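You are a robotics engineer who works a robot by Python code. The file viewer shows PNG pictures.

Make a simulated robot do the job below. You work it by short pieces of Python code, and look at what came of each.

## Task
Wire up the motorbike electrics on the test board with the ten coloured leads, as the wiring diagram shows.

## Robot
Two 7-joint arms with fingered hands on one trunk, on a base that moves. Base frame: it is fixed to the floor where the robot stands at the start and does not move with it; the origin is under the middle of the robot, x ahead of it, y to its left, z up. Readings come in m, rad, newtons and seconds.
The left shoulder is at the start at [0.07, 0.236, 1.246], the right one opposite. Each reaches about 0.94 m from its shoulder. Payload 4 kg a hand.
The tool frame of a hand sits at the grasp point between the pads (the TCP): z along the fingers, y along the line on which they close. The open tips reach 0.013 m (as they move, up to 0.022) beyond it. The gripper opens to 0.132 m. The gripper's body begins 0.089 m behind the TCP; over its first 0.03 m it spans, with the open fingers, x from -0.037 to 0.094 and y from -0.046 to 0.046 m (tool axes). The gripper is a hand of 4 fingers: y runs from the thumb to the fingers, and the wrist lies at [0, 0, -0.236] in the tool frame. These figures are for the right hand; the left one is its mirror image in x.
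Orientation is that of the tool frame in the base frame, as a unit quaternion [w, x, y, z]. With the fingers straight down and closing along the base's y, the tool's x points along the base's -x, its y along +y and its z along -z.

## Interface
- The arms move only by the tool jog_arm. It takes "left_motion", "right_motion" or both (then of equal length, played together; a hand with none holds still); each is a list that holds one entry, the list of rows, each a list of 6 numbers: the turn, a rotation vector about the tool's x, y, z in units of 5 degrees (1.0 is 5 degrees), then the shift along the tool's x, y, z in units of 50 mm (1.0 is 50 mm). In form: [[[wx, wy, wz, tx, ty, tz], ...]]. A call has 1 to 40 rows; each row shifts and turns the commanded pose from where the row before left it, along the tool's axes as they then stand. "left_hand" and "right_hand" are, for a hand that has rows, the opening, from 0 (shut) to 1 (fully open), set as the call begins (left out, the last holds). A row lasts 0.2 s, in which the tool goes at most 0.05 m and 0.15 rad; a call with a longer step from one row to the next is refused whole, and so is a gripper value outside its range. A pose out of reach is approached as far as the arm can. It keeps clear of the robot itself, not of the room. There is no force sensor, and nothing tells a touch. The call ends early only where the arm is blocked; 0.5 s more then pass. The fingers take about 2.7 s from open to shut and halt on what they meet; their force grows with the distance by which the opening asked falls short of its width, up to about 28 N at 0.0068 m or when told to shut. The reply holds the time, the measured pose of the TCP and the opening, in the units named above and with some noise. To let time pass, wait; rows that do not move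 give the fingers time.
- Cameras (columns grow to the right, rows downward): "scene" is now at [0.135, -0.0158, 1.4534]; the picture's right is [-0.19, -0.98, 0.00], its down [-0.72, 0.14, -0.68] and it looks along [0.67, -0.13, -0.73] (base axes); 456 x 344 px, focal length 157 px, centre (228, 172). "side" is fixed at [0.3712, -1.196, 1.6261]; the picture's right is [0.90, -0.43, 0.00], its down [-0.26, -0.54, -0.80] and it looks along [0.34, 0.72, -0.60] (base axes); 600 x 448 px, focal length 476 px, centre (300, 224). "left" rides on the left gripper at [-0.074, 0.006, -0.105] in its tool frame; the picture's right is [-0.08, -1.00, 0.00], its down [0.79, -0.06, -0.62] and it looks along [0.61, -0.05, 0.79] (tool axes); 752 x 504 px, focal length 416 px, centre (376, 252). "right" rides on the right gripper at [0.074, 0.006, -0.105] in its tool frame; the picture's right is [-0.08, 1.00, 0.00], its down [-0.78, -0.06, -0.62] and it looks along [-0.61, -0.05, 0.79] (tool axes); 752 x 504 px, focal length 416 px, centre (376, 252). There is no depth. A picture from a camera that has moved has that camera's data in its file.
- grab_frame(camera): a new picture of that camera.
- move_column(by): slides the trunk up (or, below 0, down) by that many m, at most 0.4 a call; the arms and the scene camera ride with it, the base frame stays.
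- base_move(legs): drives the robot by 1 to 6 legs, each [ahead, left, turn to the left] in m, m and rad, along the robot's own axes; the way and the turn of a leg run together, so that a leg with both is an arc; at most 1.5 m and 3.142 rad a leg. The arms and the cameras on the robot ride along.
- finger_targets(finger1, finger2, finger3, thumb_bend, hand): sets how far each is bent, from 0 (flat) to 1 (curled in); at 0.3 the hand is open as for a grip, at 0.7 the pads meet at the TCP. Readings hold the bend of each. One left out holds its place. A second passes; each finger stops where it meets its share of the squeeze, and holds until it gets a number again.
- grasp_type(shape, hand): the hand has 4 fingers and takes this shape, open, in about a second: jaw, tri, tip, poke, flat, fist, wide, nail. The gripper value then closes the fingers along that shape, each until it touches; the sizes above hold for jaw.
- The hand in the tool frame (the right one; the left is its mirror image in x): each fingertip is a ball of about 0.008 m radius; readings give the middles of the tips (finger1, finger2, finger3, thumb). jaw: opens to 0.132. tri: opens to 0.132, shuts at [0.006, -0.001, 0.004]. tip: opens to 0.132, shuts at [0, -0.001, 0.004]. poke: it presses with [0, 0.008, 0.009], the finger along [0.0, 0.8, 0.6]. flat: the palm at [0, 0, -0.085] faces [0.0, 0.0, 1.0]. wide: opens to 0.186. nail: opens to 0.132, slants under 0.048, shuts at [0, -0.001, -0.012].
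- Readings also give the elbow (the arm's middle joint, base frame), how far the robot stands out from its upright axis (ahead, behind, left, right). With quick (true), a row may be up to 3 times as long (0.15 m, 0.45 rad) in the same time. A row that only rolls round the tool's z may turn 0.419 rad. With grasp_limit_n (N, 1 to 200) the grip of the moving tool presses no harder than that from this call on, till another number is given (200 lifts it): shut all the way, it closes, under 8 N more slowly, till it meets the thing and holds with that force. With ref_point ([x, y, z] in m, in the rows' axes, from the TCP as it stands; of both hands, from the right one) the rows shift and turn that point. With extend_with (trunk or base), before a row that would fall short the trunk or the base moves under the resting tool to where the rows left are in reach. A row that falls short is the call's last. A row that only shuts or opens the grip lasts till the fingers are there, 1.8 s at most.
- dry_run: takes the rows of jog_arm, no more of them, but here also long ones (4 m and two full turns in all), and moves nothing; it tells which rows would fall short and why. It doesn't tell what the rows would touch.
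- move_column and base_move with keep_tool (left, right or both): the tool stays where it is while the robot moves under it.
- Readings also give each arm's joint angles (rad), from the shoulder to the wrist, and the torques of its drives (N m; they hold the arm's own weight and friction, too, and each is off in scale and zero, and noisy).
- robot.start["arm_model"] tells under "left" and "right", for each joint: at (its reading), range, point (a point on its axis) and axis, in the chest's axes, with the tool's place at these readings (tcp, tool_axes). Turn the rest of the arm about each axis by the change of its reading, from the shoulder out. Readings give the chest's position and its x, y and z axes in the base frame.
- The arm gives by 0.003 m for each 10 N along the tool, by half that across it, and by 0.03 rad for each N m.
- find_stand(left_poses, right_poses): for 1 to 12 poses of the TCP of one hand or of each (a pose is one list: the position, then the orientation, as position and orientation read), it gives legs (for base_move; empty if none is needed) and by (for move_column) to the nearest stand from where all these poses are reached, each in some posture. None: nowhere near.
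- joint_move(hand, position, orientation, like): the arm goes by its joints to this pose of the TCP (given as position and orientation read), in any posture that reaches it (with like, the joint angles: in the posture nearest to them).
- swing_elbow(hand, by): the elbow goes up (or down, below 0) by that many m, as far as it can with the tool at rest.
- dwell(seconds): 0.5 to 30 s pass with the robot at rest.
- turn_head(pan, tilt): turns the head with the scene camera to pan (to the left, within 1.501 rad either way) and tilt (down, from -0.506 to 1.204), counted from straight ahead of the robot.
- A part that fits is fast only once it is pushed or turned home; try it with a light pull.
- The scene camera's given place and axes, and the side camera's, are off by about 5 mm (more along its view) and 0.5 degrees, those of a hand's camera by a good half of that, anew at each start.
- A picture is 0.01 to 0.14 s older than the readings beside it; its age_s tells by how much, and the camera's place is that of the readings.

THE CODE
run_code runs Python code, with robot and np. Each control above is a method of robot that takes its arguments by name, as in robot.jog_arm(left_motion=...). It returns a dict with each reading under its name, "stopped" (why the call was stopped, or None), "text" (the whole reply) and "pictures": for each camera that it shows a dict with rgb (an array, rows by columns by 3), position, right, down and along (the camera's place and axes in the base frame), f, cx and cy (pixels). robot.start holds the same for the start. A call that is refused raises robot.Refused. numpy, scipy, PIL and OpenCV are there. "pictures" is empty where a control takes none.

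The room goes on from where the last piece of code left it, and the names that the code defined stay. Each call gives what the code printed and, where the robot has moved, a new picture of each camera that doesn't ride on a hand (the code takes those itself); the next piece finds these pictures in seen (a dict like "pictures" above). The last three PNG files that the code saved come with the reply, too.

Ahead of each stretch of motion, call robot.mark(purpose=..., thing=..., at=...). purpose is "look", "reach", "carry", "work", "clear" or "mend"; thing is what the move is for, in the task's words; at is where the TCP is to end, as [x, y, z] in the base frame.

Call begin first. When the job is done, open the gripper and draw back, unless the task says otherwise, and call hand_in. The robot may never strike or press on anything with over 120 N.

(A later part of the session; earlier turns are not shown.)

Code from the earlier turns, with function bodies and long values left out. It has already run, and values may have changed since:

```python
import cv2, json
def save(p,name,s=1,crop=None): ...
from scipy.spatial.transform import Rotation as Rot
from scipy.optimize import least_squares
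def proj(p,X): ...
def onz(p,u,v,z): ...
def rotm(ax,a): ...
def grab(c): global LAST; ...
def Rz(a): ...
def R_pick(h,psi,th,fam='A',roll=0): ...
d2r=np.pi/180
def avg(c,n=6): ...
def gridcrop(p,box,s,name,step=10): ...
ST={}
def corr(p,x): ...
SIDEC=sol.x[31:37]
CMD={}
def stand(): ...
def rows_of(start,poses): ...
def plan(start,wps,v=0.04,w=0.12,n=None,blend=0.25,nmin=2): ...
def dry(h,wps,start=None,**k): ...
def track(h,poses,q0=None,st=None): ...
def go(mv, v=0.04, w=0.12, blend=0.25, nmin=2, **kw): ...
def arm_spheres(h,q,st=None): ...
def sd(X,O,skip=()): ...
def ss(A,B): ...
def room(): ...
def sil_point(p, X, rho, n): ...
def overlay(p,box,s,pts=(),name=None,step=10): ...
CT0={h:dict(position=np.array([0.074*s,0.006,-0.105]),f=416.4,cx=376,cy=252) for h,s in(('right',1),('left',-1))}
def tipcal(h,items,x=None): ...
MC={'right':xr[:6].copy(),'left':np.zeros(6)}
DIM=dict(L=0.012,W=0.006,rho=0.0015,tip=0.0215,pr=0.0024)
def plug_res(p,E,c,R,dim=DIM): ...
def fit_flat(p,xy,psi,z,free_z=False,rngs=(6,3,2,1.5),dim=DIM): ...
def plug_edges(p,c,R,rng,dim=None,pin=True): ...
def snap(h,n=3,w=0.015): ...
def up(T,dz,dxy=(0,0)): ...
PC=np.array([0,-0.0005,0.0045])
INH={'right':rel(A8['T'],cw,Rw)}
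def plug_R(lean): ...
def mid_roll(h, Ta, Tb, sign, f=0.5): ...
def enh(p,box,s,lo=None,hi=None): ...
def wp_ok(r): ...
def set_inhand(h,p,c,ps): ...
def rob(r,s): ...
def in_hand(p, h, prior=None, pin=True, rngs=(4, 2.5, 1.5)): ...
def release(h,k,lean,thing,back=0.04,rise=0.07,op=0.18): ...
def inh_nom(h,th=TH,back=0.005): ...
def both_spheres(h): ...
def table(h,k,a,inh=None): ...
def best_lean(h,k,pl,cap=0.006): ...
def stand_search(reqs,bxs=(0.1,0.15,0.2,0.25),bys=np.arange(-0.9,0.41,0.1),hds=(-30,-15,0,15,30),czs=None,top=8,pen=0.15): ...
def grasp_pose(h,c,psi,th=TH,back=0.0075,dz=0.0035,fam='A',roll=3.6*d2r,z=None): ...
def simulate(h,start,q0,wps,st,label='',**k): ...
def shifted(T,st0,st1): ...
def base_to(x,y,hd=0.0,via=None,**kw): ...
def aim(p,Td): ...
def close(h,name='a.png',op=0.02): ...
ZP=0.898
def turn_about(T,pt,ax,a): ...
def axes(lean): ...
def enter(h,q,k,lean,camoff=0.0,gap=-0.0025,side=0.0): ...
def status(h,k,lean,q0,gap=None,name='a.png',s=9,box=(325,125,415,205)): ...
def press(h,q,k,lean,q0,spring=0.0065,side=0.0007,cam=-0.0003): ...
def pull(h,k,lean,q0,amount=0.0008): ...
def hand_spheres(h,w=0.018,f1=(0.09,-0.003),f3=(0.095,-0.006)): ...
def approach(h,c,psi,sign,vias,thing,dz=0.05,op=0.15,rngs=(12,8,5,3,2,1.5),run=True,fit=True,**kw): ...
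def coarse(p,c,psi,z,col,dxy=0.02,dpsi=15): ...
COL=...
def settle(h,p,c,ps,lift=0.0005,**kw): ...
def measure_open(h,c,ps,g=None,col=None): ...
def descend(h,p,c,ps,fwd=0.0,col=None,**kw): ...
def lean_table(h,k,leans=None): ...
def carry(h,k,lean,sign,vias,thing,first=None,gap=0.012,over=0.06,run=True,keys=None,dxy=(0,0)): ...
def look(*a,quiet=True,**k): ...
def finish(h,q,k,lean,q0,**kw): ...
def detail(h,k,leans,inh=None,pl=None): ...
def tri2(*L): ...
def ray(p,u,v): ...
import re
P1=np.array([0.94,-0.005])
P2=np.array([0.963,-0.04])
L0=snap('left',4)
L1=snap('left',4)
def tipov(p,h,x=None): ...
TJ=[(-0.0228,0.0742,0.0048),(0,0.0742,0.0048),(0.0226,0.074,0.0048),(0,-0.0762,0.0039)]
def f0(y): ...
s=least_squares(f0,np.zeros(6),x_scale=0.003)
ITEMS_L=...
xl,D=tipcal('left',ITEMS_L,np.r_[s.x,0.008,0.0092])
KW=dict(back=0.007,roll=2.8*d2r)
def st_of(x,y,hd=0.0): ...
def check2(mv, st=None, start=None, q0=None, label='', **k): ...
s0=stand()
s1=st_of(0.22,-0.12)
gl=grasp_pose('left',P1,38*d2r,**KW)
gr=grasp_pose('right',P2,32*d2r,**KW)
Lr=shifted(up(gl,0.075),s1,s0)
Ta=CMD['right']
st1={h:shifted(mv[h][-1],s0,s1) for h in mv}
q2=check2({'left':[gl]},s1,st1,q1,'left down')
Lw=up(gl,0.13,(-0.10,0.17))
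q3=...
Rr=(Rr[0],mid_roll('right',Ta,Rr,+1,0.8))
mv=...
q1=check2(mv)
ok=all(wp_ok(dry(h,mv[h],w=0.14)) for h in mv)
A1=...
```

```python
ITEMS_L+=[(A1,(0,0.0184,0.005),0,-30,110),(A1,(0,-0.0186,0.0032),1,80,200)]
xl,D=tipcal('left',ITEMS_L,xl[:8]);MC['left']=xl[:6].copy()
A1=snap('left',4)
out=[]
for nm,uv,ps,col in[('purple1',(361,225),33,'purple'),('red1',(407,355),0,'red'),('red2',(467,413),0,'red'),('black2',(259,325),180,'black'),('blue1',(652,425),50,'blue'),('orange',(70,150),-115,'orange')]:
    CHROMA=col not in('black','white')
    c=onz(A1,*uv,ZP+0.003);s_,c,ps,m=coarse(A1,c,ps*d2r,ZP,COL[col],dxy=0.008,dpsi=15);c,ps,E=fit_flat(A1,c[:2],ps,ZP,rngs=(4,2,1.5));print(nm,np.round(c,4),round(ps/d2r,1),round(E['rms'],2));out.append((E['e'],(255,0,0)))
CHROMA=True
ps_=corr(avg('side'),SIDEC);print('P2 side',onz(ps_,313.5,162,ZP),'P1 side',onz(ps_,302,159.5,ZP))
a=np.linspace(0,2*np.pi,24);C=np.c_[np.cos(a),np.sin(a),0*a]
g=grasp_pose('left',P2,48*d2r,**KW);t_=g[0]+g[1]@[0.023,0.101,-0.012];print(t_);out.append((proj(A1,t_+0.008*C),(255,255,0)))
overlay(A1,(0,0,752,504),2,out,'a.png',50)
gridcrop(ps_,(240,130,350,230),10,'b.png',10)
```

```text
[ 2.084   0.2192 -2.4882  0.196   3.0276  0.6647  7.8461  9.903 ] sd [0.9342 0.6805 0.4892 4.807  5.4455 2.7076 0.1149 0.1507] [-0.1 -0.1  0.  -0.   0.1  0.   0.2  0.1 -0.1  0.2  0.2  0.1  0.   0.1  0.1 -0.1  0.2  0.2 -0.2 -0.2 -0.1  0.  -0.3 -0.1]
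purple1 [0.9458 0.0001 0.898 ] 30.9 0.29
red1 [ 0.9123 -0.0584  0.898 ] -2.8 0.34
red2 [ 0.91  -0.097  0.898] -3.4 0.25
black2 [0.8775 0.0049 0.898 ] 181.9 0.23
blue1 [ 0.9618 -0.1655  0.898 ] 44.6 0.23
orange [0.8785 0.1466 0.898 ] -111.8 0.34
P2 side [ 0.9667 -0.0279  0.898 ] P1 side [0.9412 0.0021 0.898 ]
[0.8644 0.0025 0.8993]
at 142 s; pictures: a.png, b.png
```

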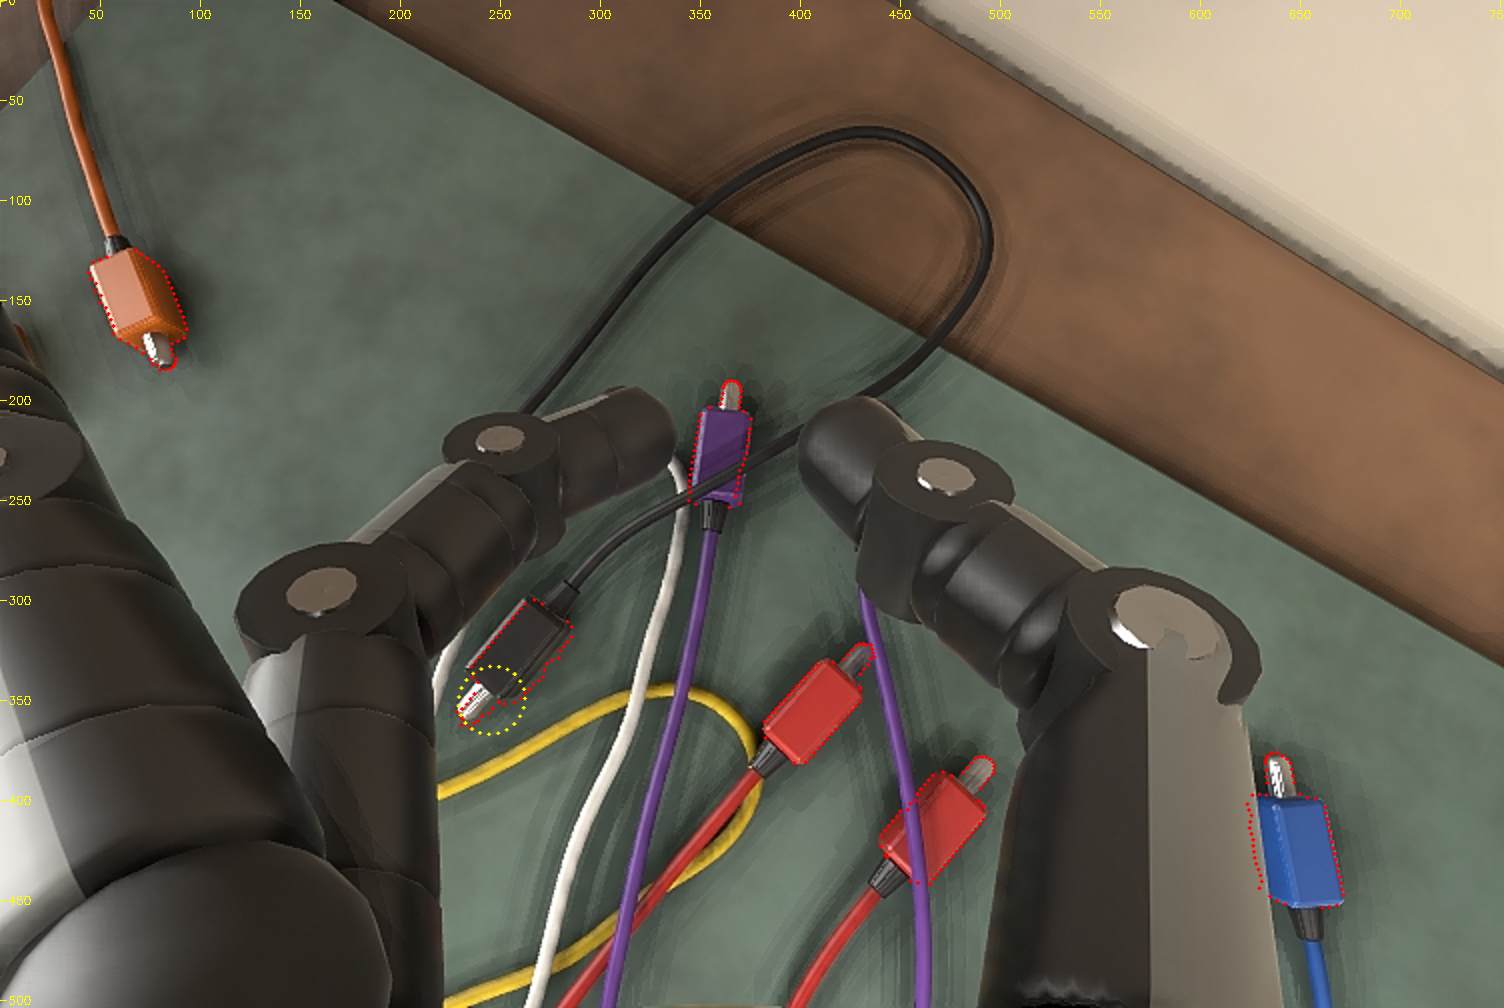

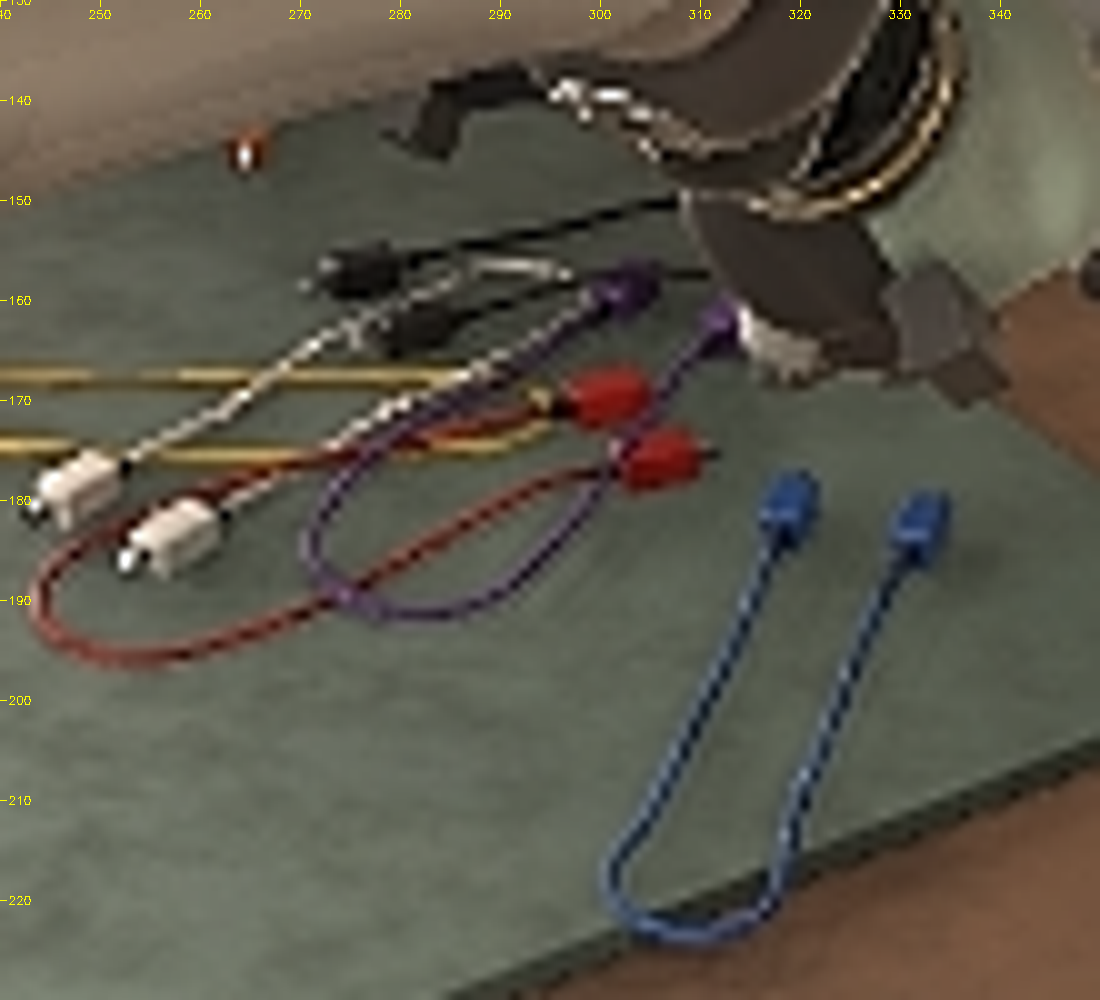

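```python
def inh_air(h,tilt=38*d2r,back=0.005):
    R=R_pick(h,0,np.pi/2-tilt,'A',0);return PC+R.T@np.array([back,0,0.0]),R.T
def air_T(h,c,Rp,tilt=38*d2r,back=0.005):
    ci,Ri=inh_air(h,tilt,back);R=Rp@Ri.T;return np.array(c)-R@ci,R
P2=np.array([0.970,-0.031]);gr=grasp_pose('right',P2,46*d2r,**KW)
Lw=air_T('left',[0.69,0.0,1.0],plug_R(150*d2r))
Tl=CMD['left'];Tr=CMD['right'];pre=up(gr,0.055)
mv={'left':[(np.array([0.87,0.03,1.04]),mid_roll('left',Tl,Lw,+1,0.2)),(np.array([0.76,0.05,1.05]),mid_roll('left',Tl,Lw,+1,0.65)),Lw],
    'right':[(np.array([0.885,-0.29,1.08]),mid_roll('right',Tr,pre,0,0.3)),(np.array([0.93,-0.14,1.03]),mid_roll('right',Tr,pre,0,0.8)),pre]}
q1=check2(mv)
for h in mv:dry(h,mv[h],w=0.14)
q2=check2({'right':[gr]},None,{'right':pre},q1)
Rh=(np.array([0.80,-0.12,1.42]),R_pick('right',20*d2r,55*d2r))
q3=check2({'right':[up(gr,0.06),(np.array([0.87,-0.09,1.22]),mid_roll('right',gr,Rh,0,0.5)),Rh]},None,{'right':gr},q2)
Lc=air_T('left',[0.76,-0.13,1.0],plug_R(150*d2r))
q4=check2({'left':[Lc]},None,{'left':Lw},q3)
```

```text
left 31 rows err 0.2832 margin 0.02 room 0.048 table @29 end 0.044 table q [ 1.58 -0.16 -2.55  2.49 -1.45 -1.28 -2.98]
 right 31 rows err 0.0000 margin 0.31 room 0.051 mat @29 end 0.048 mat q [ 0.87  0.14 -0.95  1.04 -0.57 -0.44  2.34]
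   arm-arm 0.095 @22 end 0.198
left 31 rows: left hand would fall short: row 17, 18, 19, 20, 21, 22, 23, 24, 25, 26, 27, 28, 29, 30 (row 17: joint 3, 7 at its end (1 is at the shoulder); short by 0.008 m and 0.14 rad; another posture of the arm reaches the last pose; with extend_with the robot looks for a place from which the rows are in reach)
right 11 rows: right hand would fall short: row 8, 9, 10, 11 (row 8: the arm would meet the other arm; short by 0.005 m and 0.0 rad; the last pose is in reach with the trunk moved by -0.2 m; with extend_with the robot looks for a place from which the rows are in reach)
 right 2 rows err 0.0000 margin 0.48 room 0.020 mat @0 end -0.007 mat q [ 0.84  0.08 -0.98  0.87 -0.47 -0.33  2.24]
   arm-arm 0.170 @1 end 0.170
 right 16 rows err 0.0471 margin 0.02 room 0.038 mat @1 end 0.075 shelf q [ 0.89 -0.29 -0.35  2.09 -0.02 -1.99  1.72]
   arm-arm 0.105 @11 end 0.122
 left 6 rows err 0.2947 margin 0.02 room 0.050 table @1 end 0.178 mat q [ 2.19 -0.38 -2.55  2.26 -1.05 -1.   -2.98]
   arm-arm 0.040 @5 end 0.040
at 142 s; pictures: scene, side
```

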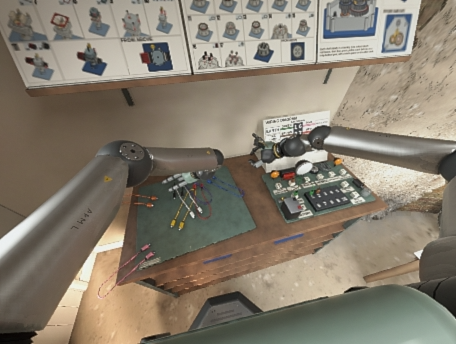

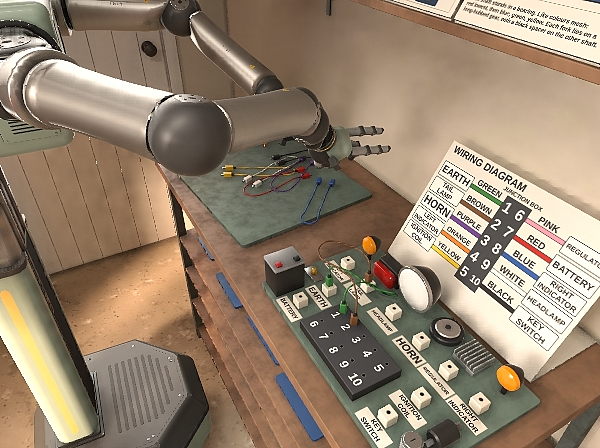

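```python
Lw=air_T('left',[0.70,0.03,1.0],plug_R(150*d2r))
mv={'left':[(np.array([0.87,0.04,1.04]),mid_roll('left',Tl,Lw,-1,0.25)),(np.array([0.77,0.07,1.05]),mid_roll('left',Tl,Lw,-1,0.7)),Lw],
    'right':[(np.array([0.885,-0.29,1.08]),mid_roll('right',Tr,pre,0,0.4)),(np.array([0.93,-0.14,1.03]),mid_roll('right',Tr,pre,0,0.85)),pre]}
q1=check2(mv)
for h in mv:dry(h,mv[h],w=0.14)
q2=check2({'right':[gr]},None,{'right':pre},q1)
Rh=(np.array([0.81,-0.21,1.41]),R_pick('right',25*d2r,85*d2r))
q3=check2({'right':[up(gr,0.06),(np.array([0.87,-0.11,1.22]),mid_roll('right',gr,Rh,0,0.6)),Rh]},None,{'right':gr},q2)
Lc=air_T('left',[0.77,-0.23,1.0],plug_R(150*d2r))
q4=check2({'left':[Lc]},None,{'left':Lw},q3)
n=max(len(plan(CMD[h],wp,w=0.14)) for h,wp in mv.items())
r=robot.dry_run(**{h+'_motion':[rows_of(CMD[h],plan(CMD[h],mv[h],w=0.14,n=n))] for h in mv});print(r['text'][:600])
```

```text
left 19 rows err 0.0000 margin 0.14 room 0.072 mat @1 end 0.094 mat q [ 1.42  1.11 -1.88  2.34 -0.63 -0.68  0.33]
 right 19 rows err 0.0000 margin 0.24 room 0.052 mat @17 end 0.048 mat q [ 0.91  0.16 -1.04  1.04 -0.55 -0.4   2.42]
   arm-arm 0.111 @0 end 0.158
left 19 rows: every row is in reach
right 11 rows: right hand would fall short: row 9, 10, 11 (row 9: the arm would meet the other arm; short by 0.038 m and 0.017 rad; the last pose is in reach with the trunk moved by -0.2 m; with extend_with the robot looks for a place from which the rows are in reach)
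 right 2 rows err 0.0000 margin 0.50 room 0.020 mat @0 end -0.007 mat q [ 0.87  0.1  -1.06  0.88 -0.46 -0.3   2.32]
   arm-arm 0.143 @1 end 0.143
 right 16 rows err 0.0165 margin 0.02 room 0.040 mat @1 end 0.079 shelf q [ 0.7   0.05  0.05  2.34 -1.45 -1.05  2.98]
   arm-arm 0.146 @0 end 0.294
 left 9 rows err 0.0000 margin 0.19 room 0.094 mat @1 end 0.094 mat q [ 1.42  0.22 -1.74  1.79 -0.98 -0.73  0.86]
   arm-arm 0.102 @8 end 0.102
every row is in reach
left fingertips at the last pose, as now bent (base frame): [[0.624, -0.042, 1.004], [0.691, 0.017, 1.005], [0.655, -0.06, 1.033], [0.708, 0.049, 1.007]]
right fingertips at the last pose, as now bent (base frame): [[1.039, -0.102, 0.989], [0.979, -0.046, 0.956], [1.02, -0.123, 0.953], [0.951, -0.021, 0.956]]
at 142 s; pictures: scene, side
```

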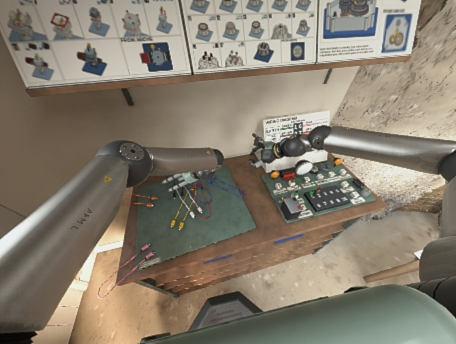

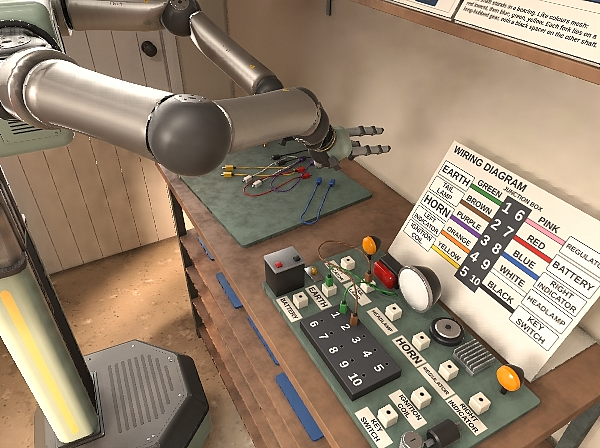

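```python
def dry2(mv,**k):
    k.setdefault('w',0.14);n=min(40,max(len(plan(CMD[h],wp,**k)) for h,wp in mv.items()))
    r=robot.dry_run(**{h+'_motion':[rows_of(CMD[h],plan(CMD[h],mv[h],n=n,**k))] for h in mv});t=re.split(r'\n(left|right) fingertips',r['text'])[0];print(n,'rows:',t);return 'every row is in reach' in t
def survey(h,c,psi,col,z=ZP,dxy=0.015,dpsi=15,**kw):
    global CHROMA
    CHROMA=col not in('black','white');p=snap(h)
    s_,c,ps,m=coarse(p,np.r_[c[:2],z],psi,z,COL[col],dxy,dpsi);c,ps,E=fit_flat(p,c[:2],ps,z,rngs=(4,2,1.5));print('  plug',np.round(c,4),round(ps/d2r,1),'rms',round(E['rms'],2),'score',round(s_,1),np.round(m))
    g=grasp_pose(h,c,ps,**(kw or KW));tips=np.array([[0,0.0175,0.005],[0,-0.019,0.004],[-0.023*(1 if h=='right' else -1),0.101,-0.011]])@g[1].T+g[0]
    a=np.linspace(0,2*np.pi,24);C=np.c_[np.cos(a),np.sin(a),0*a]
    overlay(p,(0,0,752,504),2,[(E['e'],(255,0,0))]+[(proj(p,t_+0.008*C),(255,255,0)) for t_ in tips],'a.png',50);print('  idle tip at',tips[2]);return p,c,ps
robot.mark(purpose='reach',thing='purple lead, plug for hole 3',at=[float(x) for x in gr[0]])
r=go(mv,w=0.14)
A1,c,ps=survey('right',P2,46*d2r,'purple')
```

```text
left 19 rows; err mm [-0.1  2.6  0.1] deg [-0.36 -0.09 -0.02] q [1.45, 1.105, -1.911, 2.354, -0.609, -0.696, 0.344]
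right 19 rows; err mm [-0.3  3.2 -0.9] deg [-0.32  0.    0.46] q [1.035, 0.22, -1.295, 1.086, -0.492, -0.314, 2.642]
  plug [ 0.9674 -0.0331  0.898 ] 32.6 rms 0.27 score 34.6 [82. 52. 99.]
  idle tip at [ 0.9939 -0.1369  0.8986]
at 147 s; pictures: scene, side, a.png
```

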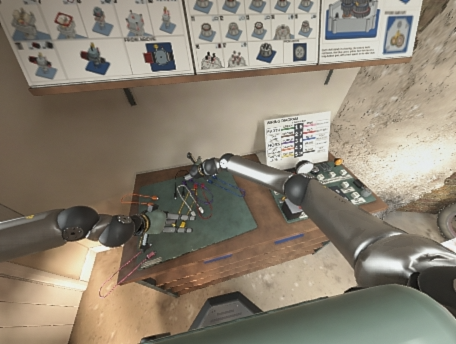

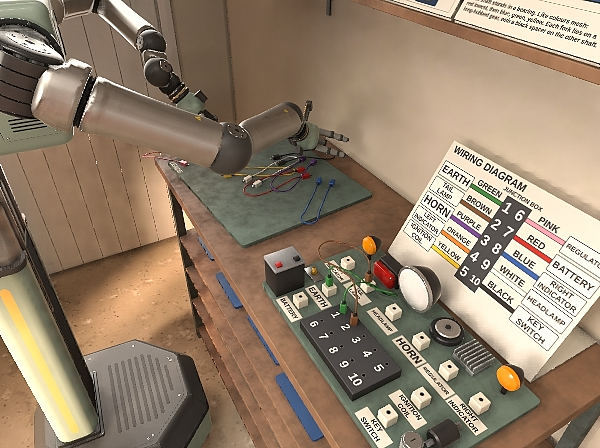

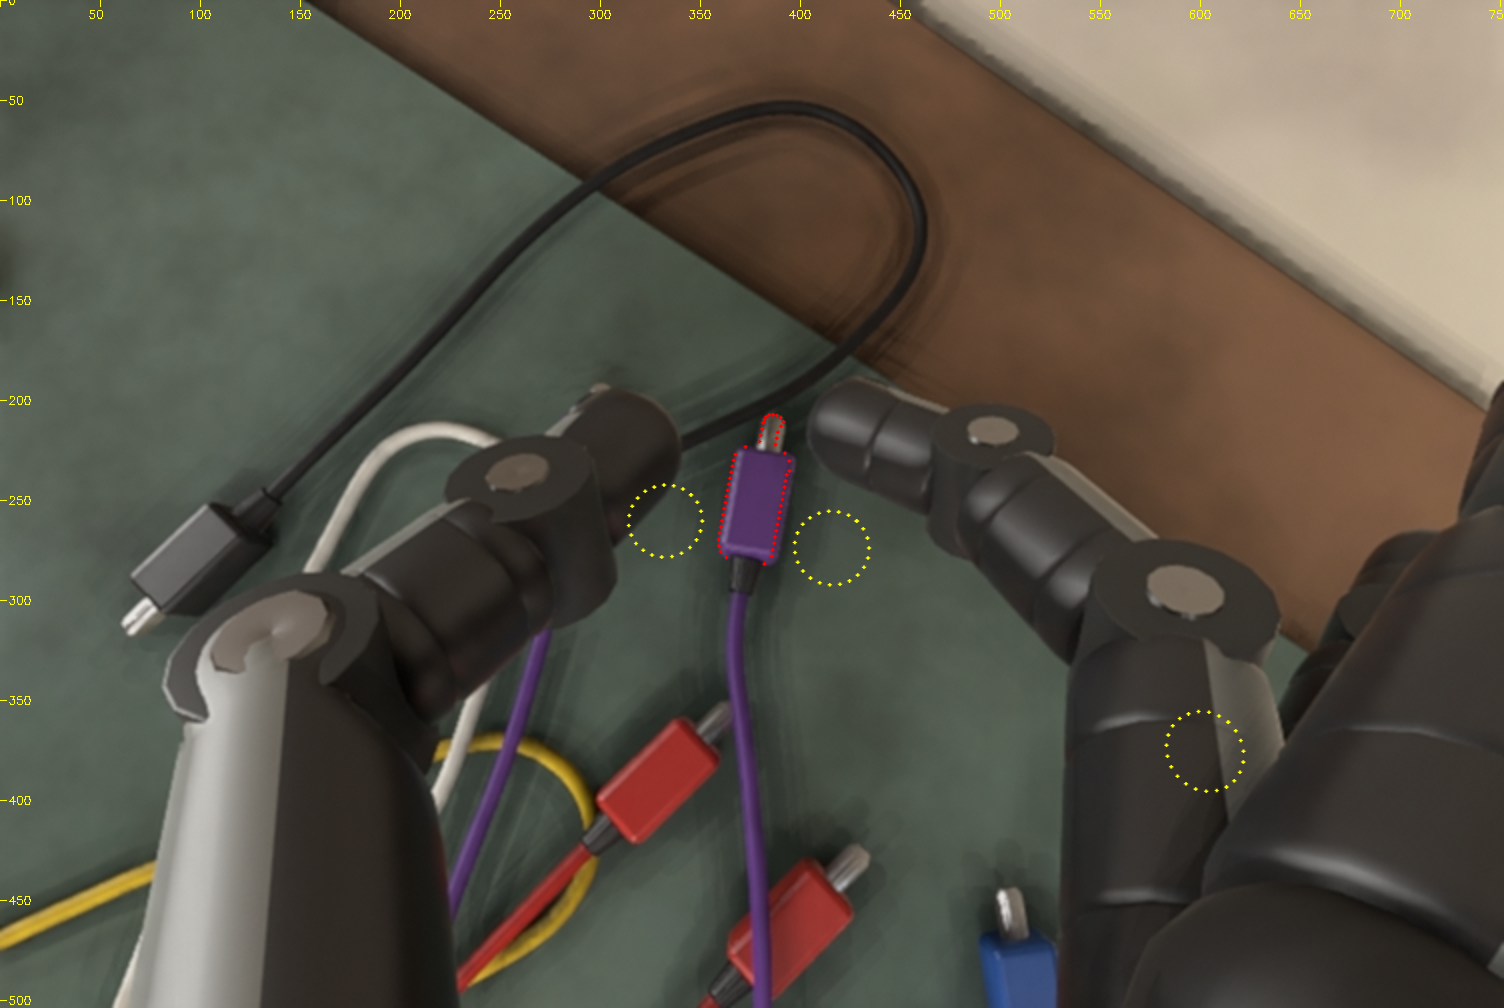

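```python
ims=[]
for ch in(True,False):
    CHROMA=ch
    for fz in(False,True):
        c1,ps1,E=fit_flat(A1,c[:2]+[0.0003,-0.0005],ps,ZP,fz,rngs=(4,2,1.5));print(ch,fz,np.round(c1,4),round(ps1/d2r,1),round(E['rms'],2))
    ims.append(overlay(A1,(345,195,415,305),8,[(E['e'],(255,0,0)),(E['uv'],(0,255,255))]))
CHROMA=True
save(np.hstack(ims+[enh(A1,(345,195,415,305),8)]),'a.png')
```

```text
True False [ 0.9677 -0.0337  0.898 ] 32.6 0.28
True True [ 0.9667 -0.0344  0.9088] 33.0 0.21
False False [ 0.9678 -0.0337  0.898 ] 32.4 0.45
False True [ 0.9674 -0.0341  0.9036] 32.7 0.27
at 147 s; pictures: a.png
```

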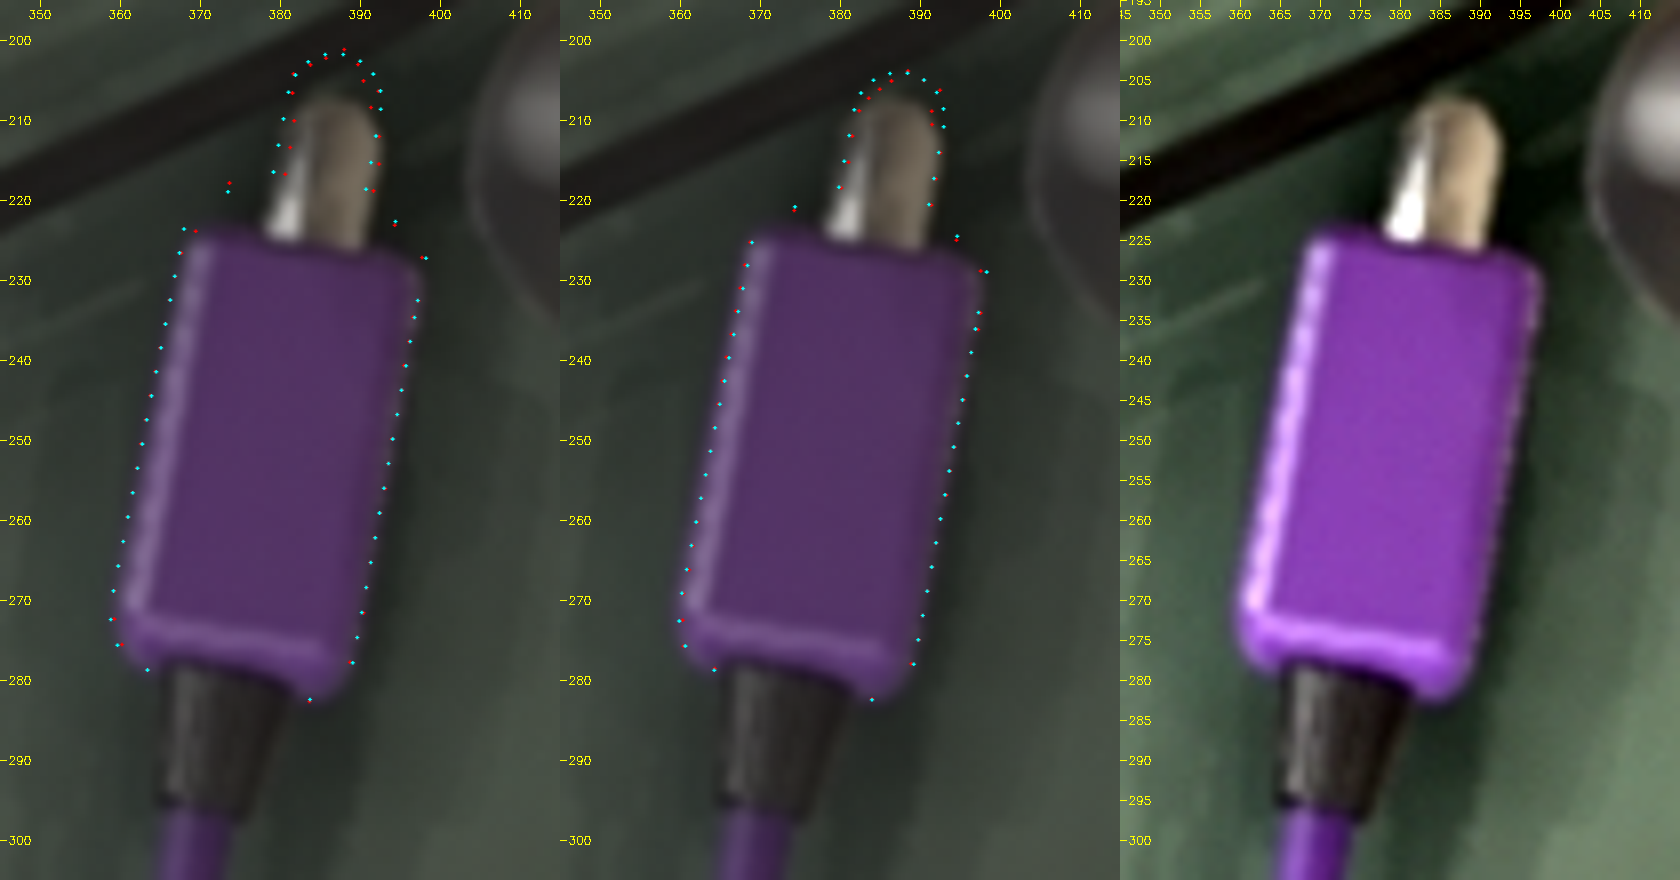

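```python
def low(R):
    return min((DIM['rho']-DIM['L'])*abs(R[2,0])+(DIM['rho']-DIM['W'])*(abs(R[2,1])+abs(R[2,2]))-DIM['rho'],R[2,0]*(DIM['tip']-0.0025)-0.0025)
def fit6(views,c,R,rest=None,rngs=(5,3,2,1.5),sp=0.02,sr=(0.5,0.5,0.5),pin=True):
    # full pose of a plug from one or more pictures; rest: height of the surface it lies on
    c0=np.array(c,float);R0=np.array(R);x=np.zeros(7)
    mk=lambda y:(c0+y[:3],R0@Rot.from_rotvec(y[3:6]).as_matrix())
    for rng in rngs:
        Es=[plug_edges(p,*mk(x),rng,pin=pin) for p in views]
        def f(y):
            c,R=mk(y);r=[rob((plug_res(p,E,c,R,DIM)+y[6]*E['w'])/0.5,max(1,rng)) for p,E in zip(views,Es)]
            return np.r_[np.concatenate(r),y[:3]/sp,y[3:6]/np.array(sr),y[6]/0.3,[(c[2]+low(R)-rest)/0.0003] if rest else []]
        s=least_squares(f,x,x_scale=[1e-3]*3+[0.05]*3+[1]);x=s.x
    c,R=mk(x);Es=[plug_edges(p,c,R,1.5,pin=pin) for p in views]
    rms=[float(np.sqrt(np.mean((plug_res(p,E,c,R,DIM)+x[6]*E['w'])**2))) for p,E in zip(views,Es)]
    sdv=np.sqrt(np.diag(np.linalg.inv(s.jac.T@s.jac)))
    return c,R,Es,dict(rms=np.round(rms,2),bias=round(x[6],2),sd=np.round(sdv[:6]*[1e3,1e3,1e3,57,57,57],1),cost=round(s.cost,1))
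ims=[]
for ch,pit in((True,0),(True,12),(False,12)):
    CHROMA=ch
    c6,R6,Es,I=fit6([A1],[0.9672,-0.0338,0.898+pit*0.0002],Rz(32.6*d2r)@rotm([0,1,0],pit*d2r),rest=0.8917,sr=(0.1,0.3,0.3))
    print(np.round(c6,4),np.round(Rot.from_matrix(R6).as_euler('ZYX',degrees=True),1),I)
    ims.append(overlay(A1,(345,195,415,305),8,[(Es[0]['e'],(255,0,0)),(Es[0]['uv'],(0,255,255))]))
CHROMA=True;save(np.hstack(ims),'a.png');print(A1['position'])
```

```text
[ 0.9676 -0.0335  0.8984] [32.4 -0.5 -5.3] {'rms': array([0.3]), 'bias': np.float64(-0.03), 'sd': array([0.1, 0.1, 0.4, 1. , 1.4, 0.3]), 'cost': np.float64(8.4)}
[ 0.9675 -0.0335  0.8984] [32.4  0.4 -5.4] {'rms': array([0.3]), 'bias': np.float64(-0.06), 'sd': array([0.1, 0.1, 0.4, 1. , 1.5, 0.3]), 'cost': np.float64(8.3)}
[ 0.9677 -0.0337  0.8982] [32.7  0.1 -2.4] {'rms': array([0.22]), 'bias': np.float64(0.08), 'sd': array([0.1, 0.1, 0.5, 0.9, 1.8, 0.3]), 'cost': np.float64(4.5)}
[ 0.94   -0.0583  1.0789]
at 147 s; pictures: a.png
```

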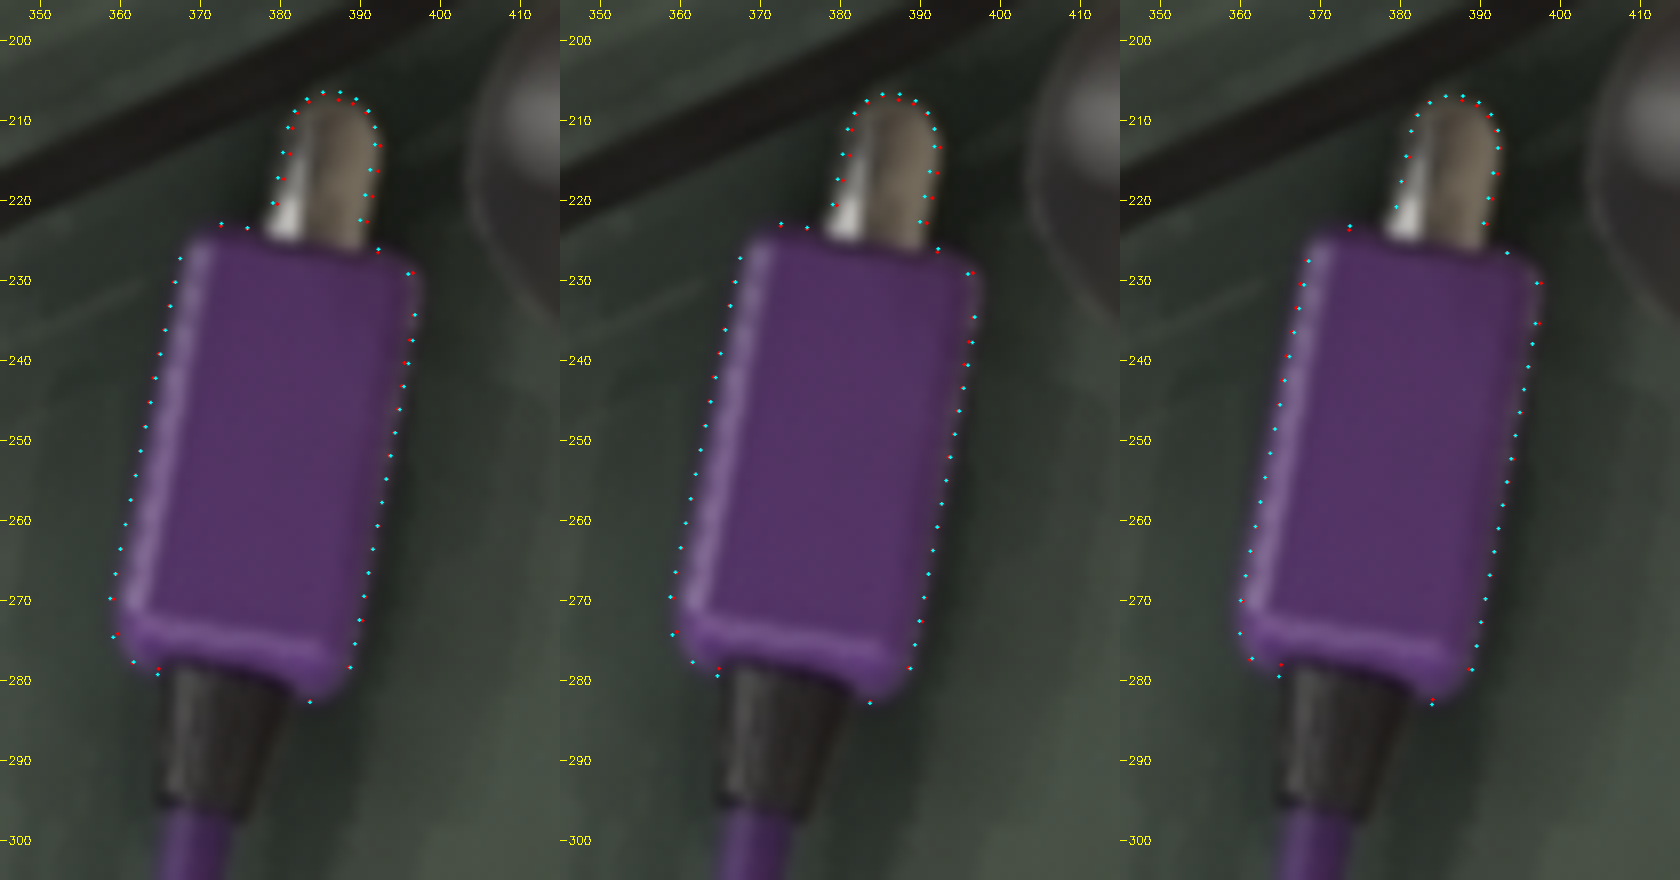

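```python
h='right';c=np.array([0.9677,-0.0337,ZP]);ps=32.6*d2r
A7,d=descend(h,A1,c,ps,col=COL['purple'],**KW)
```

```text
right 6 rows; err mm [0.2 3.5 0.1] deg [-0.15  0.24 -0.06] q [0.866, 0.145, -1.218, 1.052, -0.276, -0.532, 2.58]
  at [0.4 0.5 1. ] tau [20.37, -3.49, 6.07, 4.85, 1.14, 0.28, -0.09]
  open fit [ 0.9683 -0.0335  0.898 ] 32.7 0.63 size z 0.9021
  pinch in plug frame mm [-7.   0.4  4.3] yaw -0.5
at 149 s; pictures: scene, side, b.png
```

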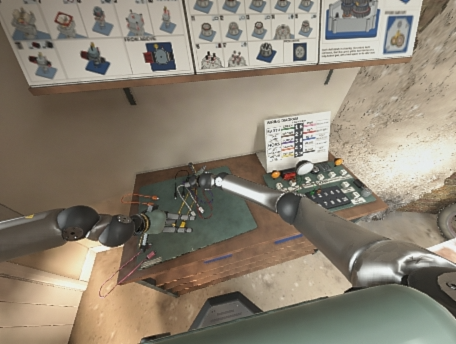

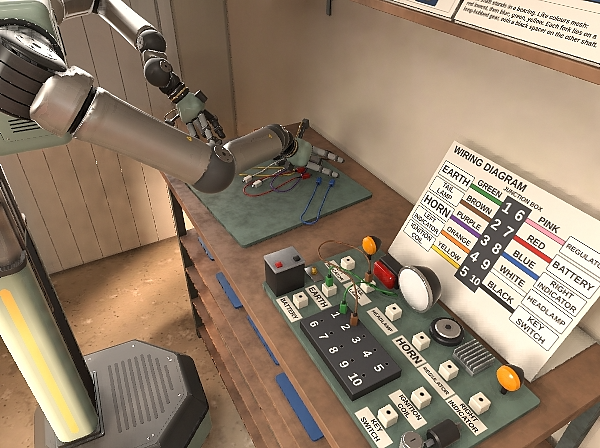

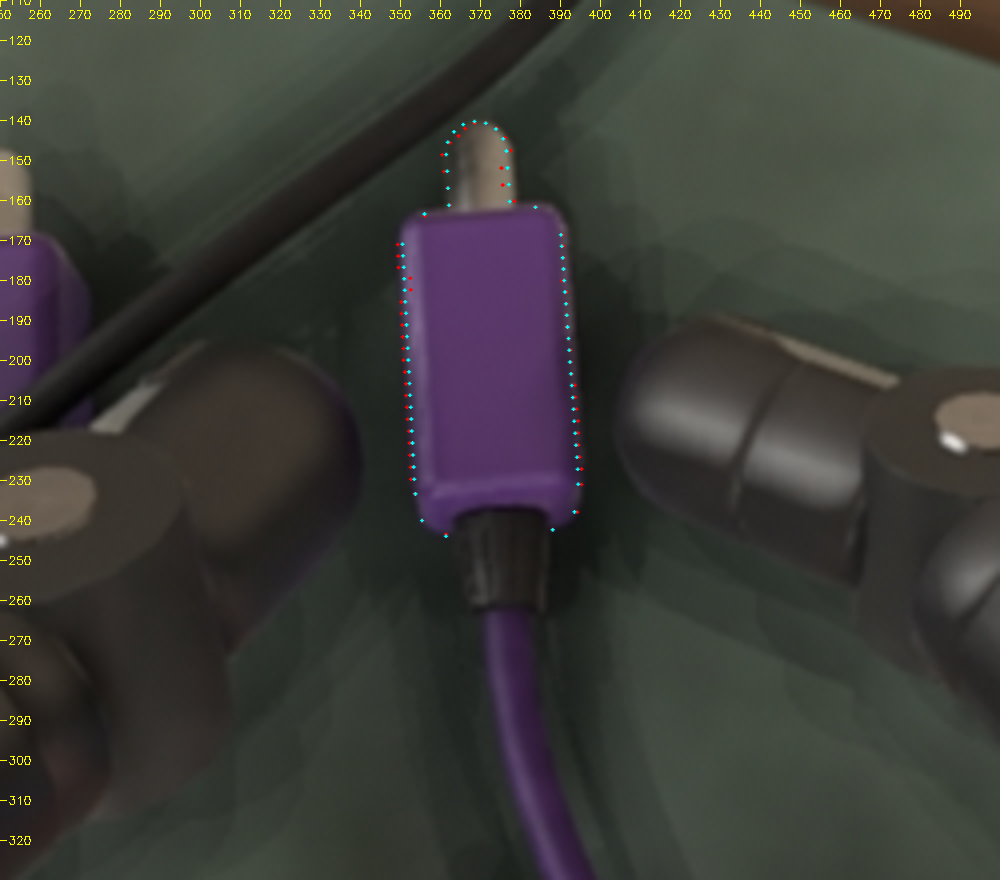

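```python
q=close('right')
Tr=CMD['right']
for ro in(-50,):
    Rh=(np.array([0.81,-0.21,1.41]),R_pick('right',25*d2r,80*d2r)@Rz(ro*d2r))
    mv={'right':[up(Tr,0.05,(-0.015,-0.012)),(np.array([0.87,-0.11,1.20]),mid_roll('right',Tr,Rh,0,0.6)),Rh]}
    check2(mv);dry2(mv)
    print('plug axis',Rh[1]@INH['right'][1][:,0])
```

```text
closed: open 0.0103 [-0.9  0.6 -0.  -0.4  0.   2.1] rms 0.39 bias 0.75
 right 16 rows err 0.0000 margin 0.14 room 0.036 mat @1 end 0.083 shelf q [ 1.26  0.79 -0.67  2.34 -1.22 -0.77  2.86]
   arm-arm 0.106 @0 end 0.330
16 rows: every row is in reach
plug axis [0.5205 0.8194 0.2402]
at 150 s; pictures: scene, side, a.png
```

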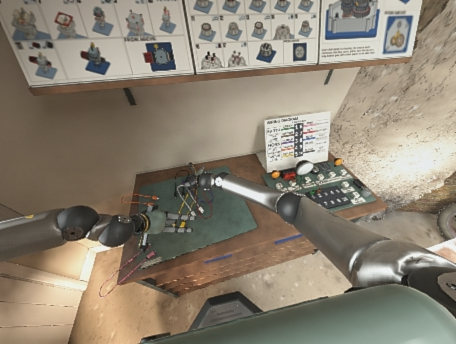

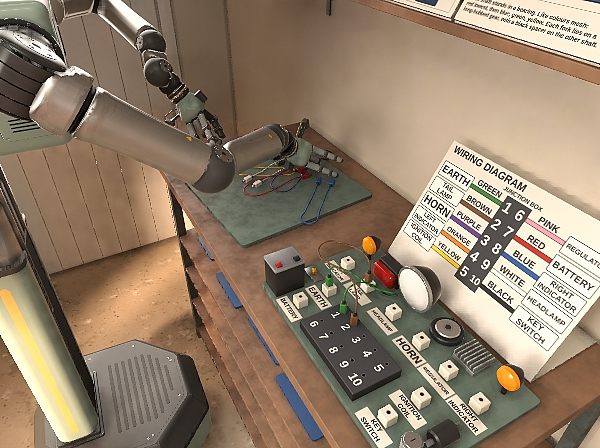

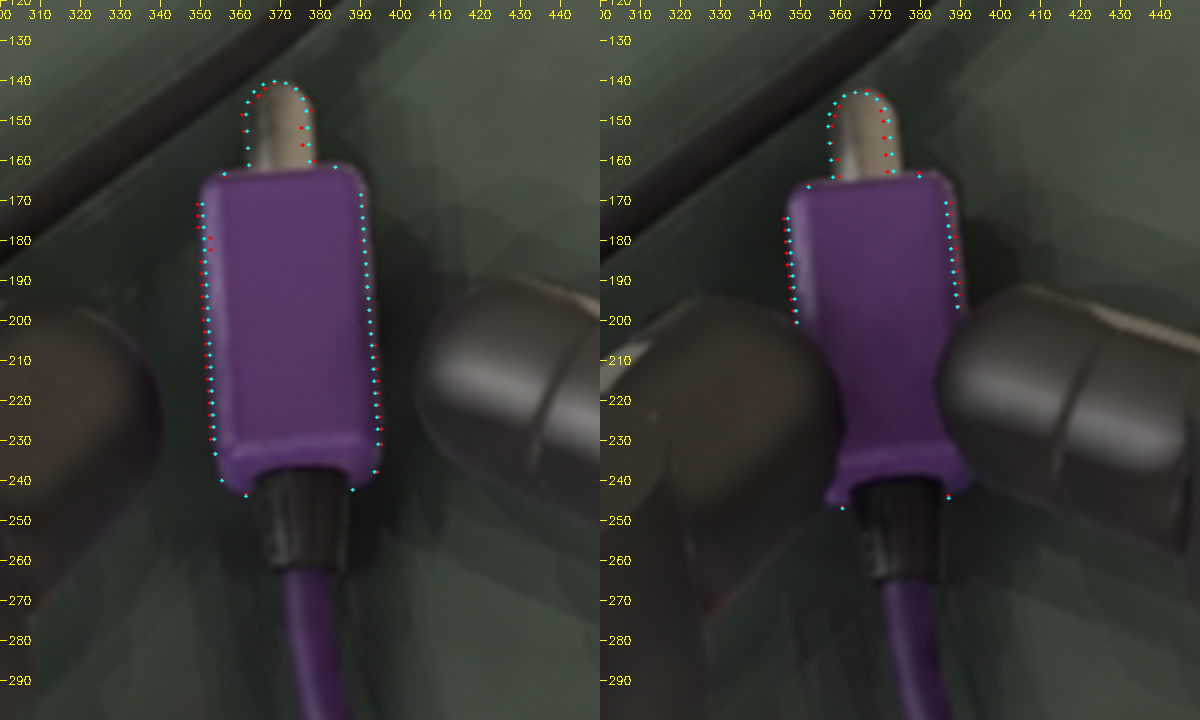

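```python
robot.mark(purpose='carry',thing='purple lead, lifted out of the pile',at=[float(x) for x in Rh[0]])
go(mv,v=0.028,w=0.14)
ps_=corr(grab('side'),SIDEC);gridcrop(ps_,(200,0,400,260),4,'a.png',20)
pl=snap('left',1);save(pl['rgb'],'b.png');pr=snap('right',1);save(pr['rgb'],'c.png')
```

```text
right 22 rows; err mm [-1.1  3.5  0.6] deg [-0.41  0.4  -0.05] q [1.311, 0.799, -0.719, 2.351, -1.225, -0.773, 2.908]
at 156 s; pictures: scene, side, a.png, b.png, c.png
```

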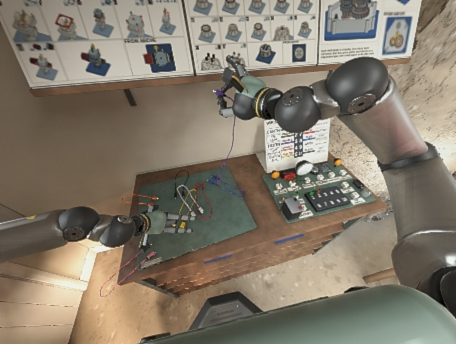

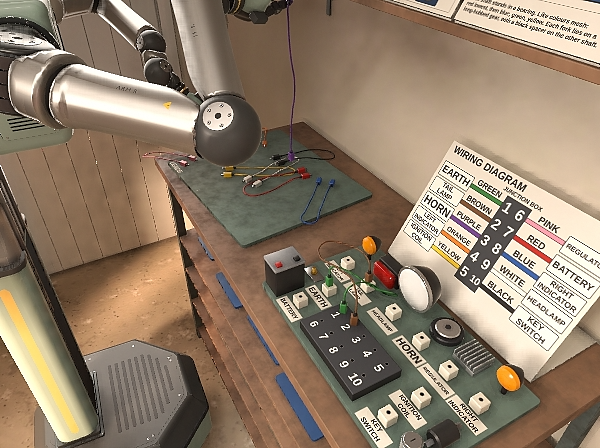

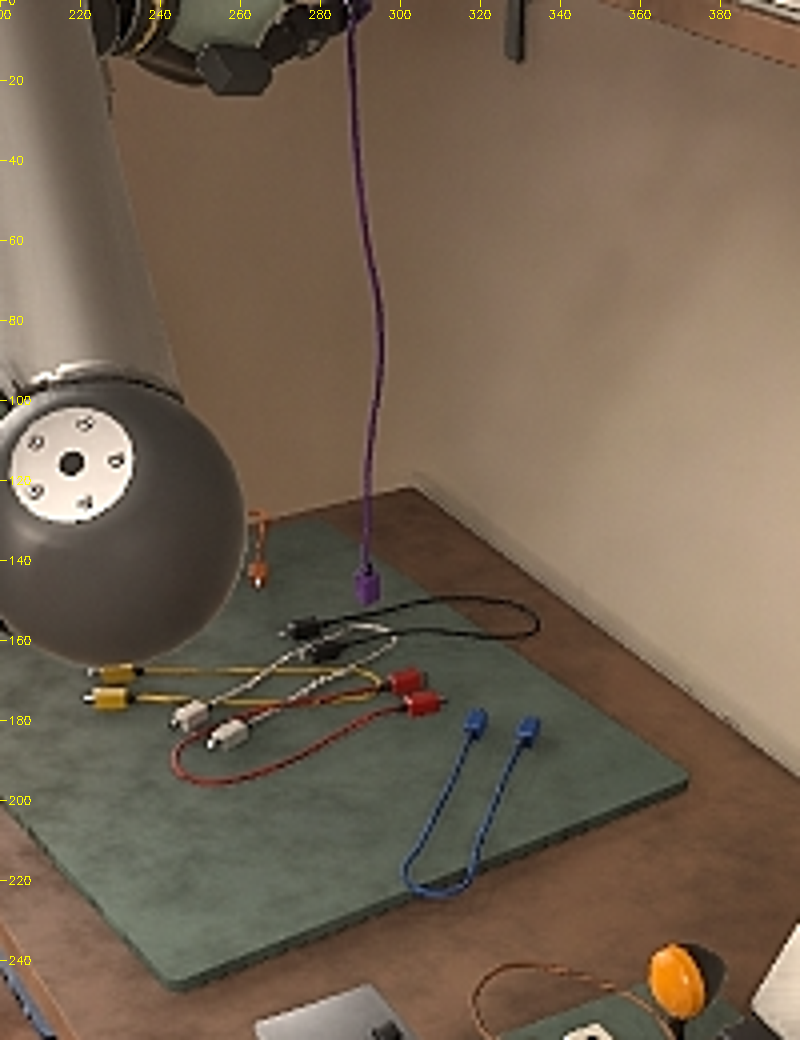

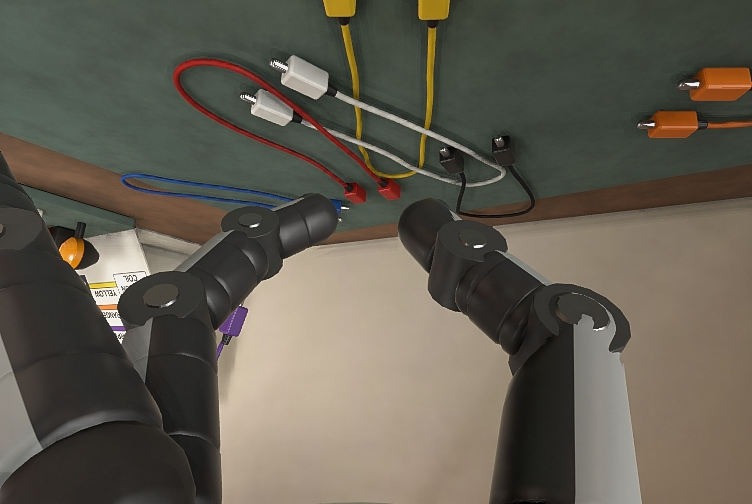

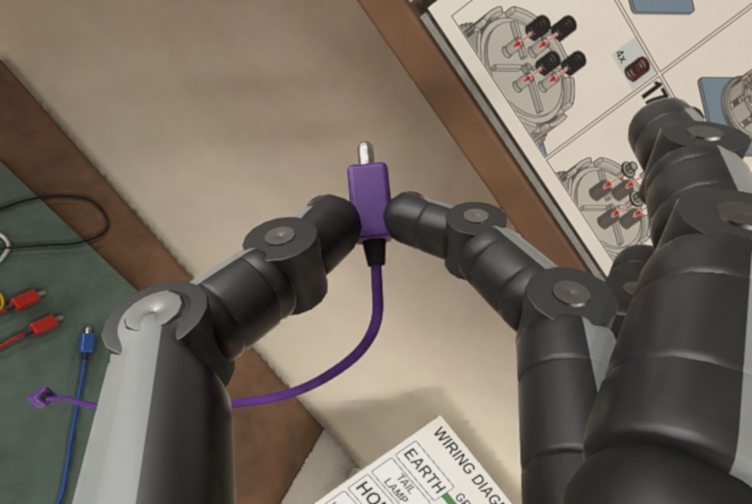

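```python
import time
def blob(p,uv,r=25,col='purple'):
    im=p['rgb'].astype(float);u0,v0=int(uv[0]),int(uv[1]);a=im[max(v0-r,0):v0+r,max(u0-r,0):u0+r]
    cc=np.array(COL[col],float);m=(np.linalg.norm(a/np.linalg.norm(a+1,axis=2,keepdims=True)-cc/np.linalg.norm(cc),axis=2)<0.17).astype(np.uint8)
    d=cv2.distanceTransform(m,cv2.DIST_L2,3);m2=d>0.6*d.max();v,u=np.nonzero(m2);return np.array([u.mean()+max(u0-r,0)+0.5,v.mean()+max(v0-r,0)+0.5])
ims=[]
for i in range(6):
    a=corr(grab('side'),SIDEC);b=snap('left',1)
    ims.append(np.vstack([gridcrop(a,(270,120,320,180),5,None,20),gridcrop(b,(180,270,305,395),2,None,50)]));print(blob(a,(291,152),20),blob(b,(233,322),45));time.sleep(0.2)
save(np.hstack(ims),'a.png')
```

```text
code108:5: RuntimeWarning: Mean of empty slice.
  d=cv2.distanceTransform(m,cv2.DIST_L2,3);m2=d>0.6*d.max();v,u=np.nonzero(m2);return np.array([u.mean()+max(u0-r,0)+0.5,v.mean()+max(v0-r,0)+0.5])
[289.5 170.5] [nan nan]
[289.6429 170.7857] [nan nan]
[289.5 171. ] [nan nan]
[289.5 171. ] [nan nan]
[289. 171.] [nan nan]
[289. 171.] [nan nan]
at 162 s; pictures: a.png
```

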